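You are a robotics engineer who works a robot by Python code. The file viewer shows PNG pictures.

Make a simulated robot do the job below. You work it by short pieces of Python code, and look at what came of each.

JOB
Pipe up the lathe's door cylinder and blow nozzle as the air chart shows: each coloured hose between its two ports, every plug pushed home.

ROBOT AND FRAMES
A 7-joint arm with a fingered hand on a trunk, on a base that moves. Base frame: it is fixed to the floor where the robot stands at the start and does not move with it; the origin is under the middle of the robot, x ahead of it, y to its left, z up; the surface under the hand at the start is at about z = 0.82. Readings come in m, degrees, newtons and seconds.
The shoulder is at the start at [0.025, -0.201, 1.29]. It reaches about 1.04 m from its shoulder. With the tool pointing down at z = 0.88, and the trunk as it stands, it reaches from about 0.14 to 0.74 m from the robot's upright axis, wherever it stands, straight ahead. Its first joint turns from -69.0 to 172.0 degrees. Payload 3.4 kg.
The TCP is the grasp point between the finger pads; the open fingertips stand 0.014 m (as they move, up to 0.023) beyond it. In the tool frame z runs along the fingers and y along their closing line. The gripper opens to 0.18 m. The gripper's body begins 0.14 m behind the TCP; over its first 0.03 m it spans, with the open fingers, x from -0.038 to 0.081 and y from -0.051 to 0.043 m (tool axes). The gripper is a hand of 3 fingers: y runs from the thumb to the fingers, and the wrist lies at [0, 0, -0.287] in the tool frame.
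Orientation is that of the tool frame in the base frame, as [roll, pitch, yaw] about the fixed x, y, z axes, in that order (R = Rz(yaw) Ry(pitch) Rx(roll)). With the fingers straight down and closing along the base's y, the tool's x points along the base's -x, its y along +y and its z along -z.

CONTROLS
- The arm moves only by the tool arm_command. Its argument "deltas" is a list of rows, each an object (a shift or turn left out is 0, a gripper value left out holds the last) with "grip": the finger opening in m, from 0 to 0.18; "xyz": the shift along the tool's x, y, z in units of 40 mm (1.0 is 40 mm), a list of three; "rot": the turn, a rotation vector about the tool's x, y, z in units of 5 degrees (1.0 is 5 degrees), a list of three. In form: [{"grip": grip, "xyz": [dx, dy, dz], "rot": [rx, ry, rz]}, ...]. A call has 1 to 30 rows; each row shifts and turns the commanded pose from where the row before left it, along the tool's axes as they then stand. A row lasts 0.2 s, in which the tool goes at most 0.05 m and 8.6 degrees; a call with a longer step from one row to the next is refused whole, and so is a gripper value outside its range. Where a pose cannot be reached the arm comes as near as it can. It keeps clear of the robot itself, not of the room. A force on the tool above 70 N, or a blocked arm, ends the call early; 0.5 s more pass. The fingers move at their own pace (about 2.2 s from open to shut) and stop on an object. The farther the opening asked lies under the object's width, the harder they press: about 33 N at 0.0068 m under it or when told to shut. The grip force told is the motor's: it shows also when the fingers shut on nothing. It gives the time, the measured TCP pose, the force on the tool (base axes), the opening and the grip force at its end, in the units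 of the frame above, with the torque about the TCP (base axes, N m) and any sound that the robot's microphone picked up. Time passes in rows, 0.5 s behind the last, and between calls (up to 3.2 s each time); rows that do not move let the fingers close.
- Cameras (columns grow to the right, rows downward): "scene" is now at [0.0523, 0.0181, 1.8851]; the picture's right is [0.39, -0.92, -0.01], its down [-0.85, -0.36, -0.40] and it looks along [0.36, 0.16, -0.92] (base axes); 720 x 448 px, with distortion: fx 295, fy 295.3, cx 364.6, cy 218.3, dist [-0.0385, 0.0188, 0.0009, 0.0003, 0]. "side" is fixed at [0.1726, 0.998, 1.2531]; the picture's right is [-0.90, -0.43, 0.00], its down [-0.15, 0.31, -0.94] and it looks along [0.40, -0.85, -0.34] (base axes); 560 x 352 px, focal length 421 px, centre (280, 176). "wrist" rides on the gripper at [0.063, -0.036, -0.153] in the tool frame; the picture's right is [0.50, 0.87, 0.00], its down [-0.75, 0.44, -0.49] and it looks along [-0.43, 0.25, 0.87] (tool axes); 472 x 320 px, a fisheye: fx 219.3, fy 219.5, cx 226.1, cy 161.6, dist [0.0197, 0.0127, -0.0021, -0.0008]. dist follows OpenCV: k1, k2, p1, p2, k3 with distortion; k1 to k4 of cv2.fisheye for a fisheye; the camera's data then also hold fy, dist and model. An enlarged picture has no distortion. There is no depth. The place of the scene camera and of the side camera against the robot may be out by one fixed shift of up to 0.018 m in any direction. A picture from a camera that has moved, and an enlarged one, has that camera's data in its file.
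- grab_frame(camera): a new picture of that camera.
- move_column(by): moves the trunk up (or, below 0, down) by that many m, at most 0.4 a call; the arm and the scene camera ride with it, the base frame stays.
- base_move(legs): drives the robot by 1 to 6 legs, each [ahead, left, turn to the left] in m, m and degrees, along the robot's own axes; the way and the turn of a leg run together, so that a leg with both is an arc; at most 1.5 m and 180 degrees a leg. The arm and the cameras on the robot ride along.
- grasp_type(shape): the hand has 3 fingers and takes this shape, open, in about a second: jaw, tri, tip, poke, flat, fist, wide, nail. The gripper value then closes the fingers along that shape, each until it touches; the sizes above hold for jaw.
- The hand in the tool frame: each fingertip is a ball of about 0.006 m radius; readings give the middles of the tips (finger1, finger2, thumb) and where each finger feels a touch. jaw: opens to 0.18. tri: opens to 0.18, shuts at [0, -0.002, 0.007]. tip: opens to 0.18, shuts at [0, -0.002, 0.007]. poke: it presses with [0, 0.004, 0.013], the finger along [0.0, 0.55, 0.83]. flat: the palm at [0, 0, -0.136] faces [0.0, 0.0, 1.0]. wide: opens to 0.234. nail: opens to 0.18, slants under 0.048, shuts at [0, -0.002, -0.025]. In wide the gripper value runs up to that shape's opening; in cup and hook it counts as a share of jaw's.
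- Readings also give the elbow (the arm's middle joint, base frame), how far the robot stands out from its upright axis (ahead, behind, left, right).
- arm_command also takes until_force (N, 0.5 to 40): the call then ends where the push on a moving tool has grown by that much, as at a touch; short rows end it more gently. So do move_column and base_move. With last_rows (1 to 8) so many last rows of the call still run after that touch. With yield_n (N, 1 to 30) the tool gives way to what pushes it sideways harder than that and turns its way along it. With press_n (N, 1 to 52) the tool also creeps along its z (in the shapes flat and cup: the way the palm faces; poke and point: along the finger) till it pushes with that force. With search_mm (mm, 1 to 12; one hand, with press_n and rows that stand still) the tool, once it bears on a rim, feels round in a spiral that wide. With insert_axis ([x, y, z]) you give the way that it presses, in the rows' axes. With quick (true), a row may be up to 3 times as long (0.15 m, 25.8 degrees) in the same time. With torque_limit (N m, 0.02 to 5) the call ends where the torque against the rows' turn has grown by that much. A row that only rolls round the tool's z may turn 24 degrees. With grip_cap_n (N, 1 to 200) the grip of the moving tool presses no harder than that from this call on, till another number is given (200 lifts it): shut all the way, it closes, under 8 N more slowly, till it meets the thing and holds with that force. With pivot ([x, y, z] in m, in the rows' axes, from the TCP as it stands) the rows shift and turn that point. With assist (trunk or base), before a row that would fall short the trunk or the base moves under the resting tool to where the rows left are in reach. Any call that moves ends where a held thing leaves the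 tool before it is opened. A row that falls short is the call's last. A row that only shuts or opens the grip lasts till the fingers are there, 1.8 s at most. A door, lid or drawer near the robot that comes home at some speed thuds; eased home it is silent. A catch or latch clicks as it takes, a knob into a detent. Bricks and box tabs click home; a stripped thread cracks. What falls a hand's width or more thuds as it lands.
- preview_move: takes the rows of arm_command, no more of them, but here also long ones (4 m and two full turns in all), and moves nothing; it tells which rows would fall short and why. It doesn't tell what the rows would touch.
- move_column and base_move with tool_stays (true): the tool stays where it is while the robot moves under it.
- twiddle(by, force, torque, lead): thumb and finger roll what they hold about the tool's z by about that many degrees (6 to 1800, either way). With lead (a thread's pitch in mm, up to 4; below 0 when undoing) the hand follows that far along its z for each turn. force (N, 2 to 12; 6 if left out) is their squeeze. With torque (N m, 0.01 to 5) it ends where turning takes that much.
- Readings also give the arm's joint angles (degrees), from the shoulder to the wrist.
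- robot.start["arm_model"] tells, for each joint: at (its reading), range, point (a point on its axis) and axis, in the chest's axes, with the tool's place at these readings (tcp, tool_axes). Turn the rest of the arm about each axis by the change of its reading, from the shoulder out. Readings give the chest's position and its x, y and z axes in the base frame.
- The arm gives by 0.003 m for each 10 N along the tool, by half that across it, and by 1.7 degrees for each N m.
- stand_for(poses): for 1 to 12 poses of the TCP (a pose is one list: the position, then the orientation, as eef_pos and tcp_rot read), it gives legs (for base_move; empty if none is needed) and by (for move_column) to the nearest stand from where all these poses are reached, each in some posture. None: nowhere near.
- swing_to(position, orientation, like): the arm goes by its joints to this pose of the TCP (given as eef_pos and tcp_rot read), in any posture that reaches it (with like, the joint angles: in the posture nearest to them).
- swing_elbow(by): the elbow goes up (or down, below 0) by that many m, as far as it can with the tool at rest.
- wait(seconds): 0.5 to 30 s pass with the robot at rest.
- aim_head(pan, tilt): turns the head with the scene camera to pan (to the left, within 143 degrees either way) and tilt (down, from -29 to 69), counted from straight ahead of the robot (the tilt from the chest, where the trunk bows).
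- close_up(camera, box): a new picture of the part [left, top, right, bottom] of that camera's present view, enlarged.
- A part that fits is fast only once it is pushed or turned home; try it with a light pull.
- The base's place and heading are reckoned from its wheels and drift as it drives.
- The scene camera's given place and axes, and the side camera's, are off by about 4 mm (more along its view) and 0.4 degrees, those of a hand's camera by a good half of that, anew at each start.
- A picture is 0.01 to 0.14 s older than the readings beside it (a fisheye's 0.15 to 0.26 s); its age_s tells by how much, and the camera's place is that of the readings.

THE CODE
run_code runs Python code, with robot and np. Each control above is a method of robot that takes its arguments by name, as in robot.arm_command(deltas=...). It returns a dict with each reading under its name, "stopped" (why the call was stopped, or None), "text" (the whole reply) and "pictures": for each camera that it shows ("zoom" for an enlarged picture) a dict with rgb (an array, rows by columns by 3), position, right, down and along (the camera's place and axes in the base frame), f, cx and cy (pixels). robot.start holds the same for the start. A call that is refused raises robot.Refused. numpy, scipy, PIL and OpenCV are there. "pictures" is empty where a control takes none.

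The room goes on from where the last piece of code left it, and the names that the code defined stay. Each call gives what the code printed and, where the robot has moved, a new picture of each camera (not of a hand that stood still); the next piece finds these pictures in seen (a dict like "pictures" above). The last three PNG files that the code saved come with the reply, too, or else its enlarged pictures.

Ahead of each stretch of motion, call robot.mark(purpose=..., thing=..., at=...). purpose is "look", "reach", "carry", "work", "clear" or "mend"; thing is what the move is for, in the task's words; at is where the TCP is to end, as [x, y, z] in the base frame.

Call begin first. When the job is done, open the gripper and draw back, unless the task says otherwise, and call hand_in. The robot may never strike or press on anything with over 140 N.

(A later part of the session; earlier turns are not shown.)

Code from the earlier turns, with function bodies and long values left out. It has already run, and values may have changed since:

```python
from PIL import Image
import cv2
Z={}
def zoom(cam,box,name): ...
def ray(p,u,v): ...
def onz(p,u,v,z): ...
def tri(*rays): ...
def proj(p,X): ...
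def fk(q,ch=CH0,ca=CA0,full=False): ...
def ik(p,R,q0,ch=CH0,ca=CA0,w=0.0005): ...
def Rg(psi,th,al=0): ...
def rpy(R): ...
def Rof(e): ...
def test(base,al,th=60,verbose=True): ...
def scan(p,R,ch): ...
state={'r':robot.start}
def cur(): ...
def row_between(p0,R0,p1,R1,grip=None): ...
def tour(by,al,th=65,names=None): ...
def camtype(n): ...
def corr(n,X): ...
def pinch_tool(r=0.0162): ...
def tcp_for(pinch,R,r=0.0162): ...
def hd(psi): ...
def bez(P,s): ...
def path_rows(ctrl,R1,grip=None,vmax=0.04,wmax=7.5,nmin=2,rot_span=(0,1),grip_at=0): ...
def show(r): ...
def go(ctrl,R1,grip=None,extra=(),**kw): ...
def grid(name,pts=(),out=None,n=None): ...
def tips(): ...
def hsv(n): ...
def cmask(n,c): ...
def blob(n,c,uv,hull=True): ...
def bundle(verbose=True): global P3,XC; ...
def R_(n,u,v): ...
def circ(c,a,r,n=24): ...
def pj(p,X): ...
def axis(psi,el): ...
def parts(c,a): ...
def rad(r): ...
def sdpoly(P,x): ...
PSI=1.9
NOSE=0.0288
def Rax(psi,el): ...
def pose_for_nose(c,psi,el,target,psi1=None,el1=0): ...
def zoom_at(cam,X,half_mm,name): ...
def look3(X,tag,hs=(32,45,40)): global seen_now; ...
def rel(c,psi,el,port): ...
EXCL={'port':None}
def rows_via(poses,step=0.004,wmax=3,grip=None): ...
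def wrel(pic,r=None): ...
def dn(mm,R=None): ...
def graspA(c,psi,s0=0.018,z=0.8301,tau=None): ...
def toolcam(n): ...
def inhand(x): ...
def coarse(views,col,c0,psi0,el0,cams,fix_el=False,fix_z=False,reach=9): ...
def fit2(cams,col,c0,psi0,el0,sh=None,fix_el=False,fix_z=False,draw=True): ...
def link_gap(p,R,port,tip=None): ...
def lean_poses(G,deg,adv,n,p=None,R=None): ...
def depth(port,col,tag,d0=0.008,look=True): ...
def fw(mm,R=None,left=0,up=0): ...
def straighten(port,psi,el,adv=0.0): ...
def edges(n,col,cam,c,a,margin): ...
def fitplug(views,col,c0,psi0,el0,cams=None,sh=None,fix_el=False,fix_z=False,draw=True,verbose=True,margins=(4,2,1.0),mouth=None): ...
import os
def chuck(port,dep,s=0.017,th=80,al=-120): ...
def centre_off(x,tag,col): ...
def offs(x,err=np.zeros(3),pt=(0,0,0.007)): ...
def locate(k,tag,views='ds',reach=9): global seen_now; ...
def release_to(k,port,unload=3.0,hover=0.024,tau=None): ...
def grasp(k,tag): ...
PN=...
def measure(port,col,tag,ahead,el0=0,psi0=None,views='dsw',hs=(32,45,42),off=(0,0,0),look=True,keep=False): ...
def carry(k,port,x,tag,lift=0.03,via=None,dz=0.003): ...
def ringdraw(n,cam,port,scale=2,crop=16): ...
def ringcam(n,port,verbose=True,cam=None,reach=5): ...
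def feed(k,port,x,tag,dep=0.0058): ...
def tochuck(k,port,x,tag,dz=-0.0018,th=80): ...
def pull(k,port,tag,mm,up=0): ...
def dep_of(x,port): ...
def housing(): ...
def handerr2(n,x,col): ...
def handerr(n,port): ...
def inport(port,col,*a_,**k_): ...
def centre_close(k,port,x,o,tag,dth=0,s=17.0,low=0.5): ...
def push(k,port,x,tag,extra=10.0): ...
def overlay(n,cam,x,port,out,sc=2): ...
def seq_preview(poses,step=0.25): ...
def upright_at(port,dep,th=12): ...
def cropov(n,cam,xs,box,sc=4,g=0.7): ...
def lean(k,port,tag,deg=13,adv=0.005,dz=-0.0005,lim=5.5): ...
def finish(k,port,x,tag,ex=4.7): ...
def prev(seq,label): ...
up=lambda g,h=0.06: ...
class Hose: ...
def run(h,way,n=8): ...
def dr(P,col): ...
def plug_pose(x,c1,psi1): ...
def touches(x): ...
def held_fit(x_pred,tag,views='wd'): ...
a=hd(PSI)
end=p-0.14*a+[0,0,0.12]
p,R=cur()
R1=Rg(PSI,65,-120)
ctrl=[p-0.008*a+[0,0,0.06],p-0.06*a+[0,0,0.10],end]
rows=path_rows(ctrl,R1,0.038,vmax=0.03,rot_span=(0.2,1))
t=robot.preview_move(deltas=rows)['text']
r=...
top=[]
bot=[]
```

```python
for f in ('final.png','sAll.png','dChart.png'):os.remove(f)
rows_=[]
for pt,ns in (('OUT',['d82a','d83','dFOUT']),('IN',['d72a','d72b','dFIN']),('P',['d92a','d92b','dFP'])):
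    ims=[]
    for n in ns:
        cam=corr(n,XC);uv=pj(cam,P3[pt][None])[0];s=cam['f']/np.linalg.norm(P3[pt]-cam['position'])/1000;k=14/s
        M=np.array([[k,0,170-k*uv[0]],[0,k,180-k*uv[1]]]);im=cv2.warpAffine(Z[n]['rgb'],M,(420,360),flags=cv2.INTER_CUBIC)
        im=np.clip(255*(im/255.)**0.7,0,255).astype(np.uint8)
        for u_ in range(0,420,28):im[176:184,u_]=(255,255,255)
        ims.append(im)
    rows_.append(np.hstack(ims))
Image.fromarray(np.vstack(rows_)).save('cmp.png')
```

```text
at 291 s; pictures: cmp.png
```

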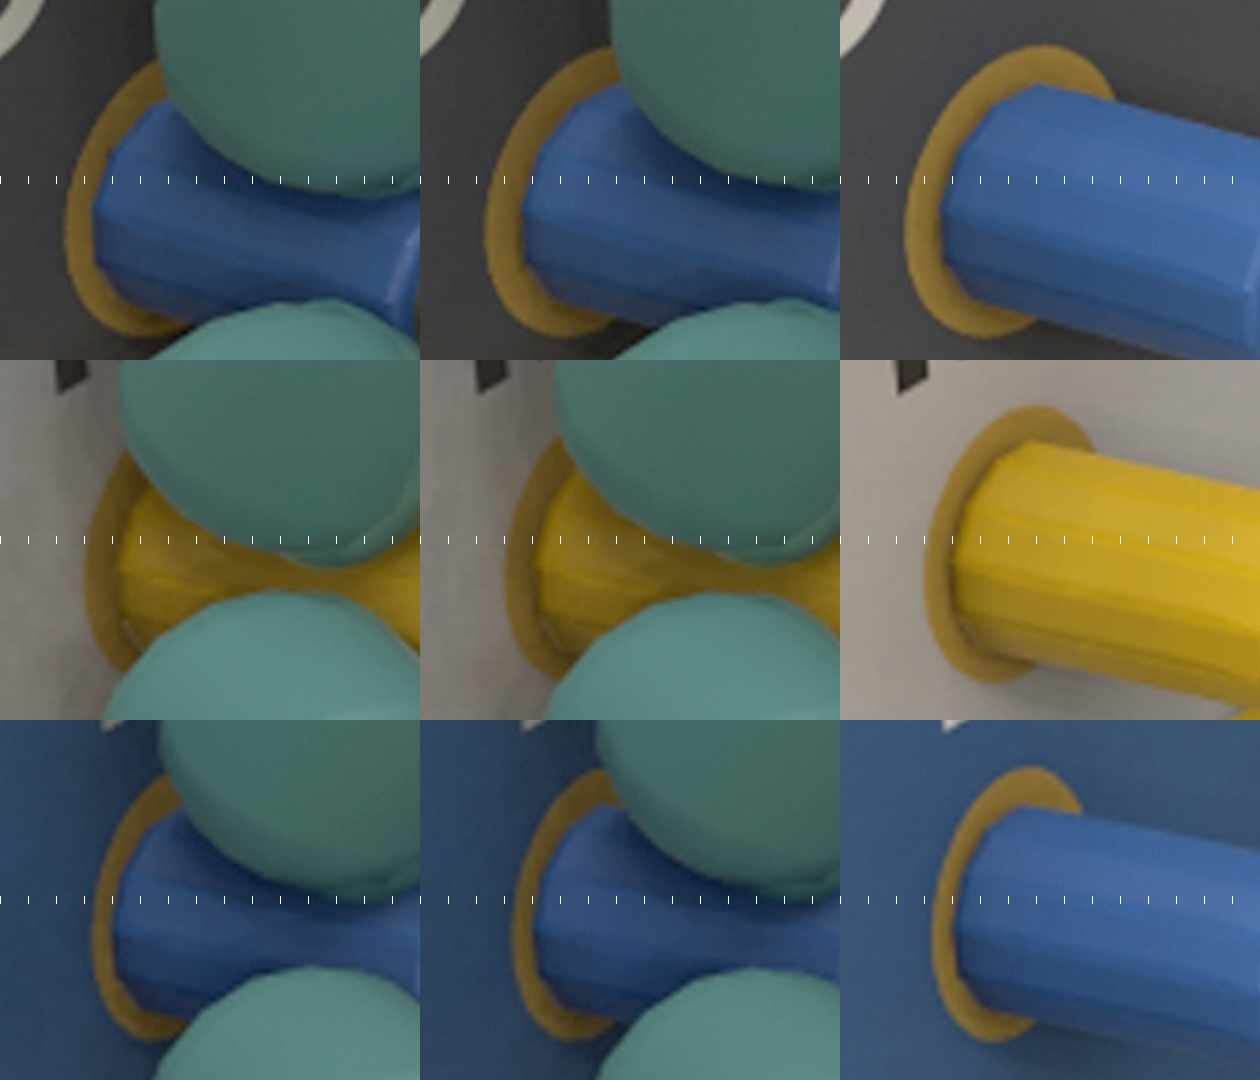

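Request:
hand_in()

```text
Handed in.
```

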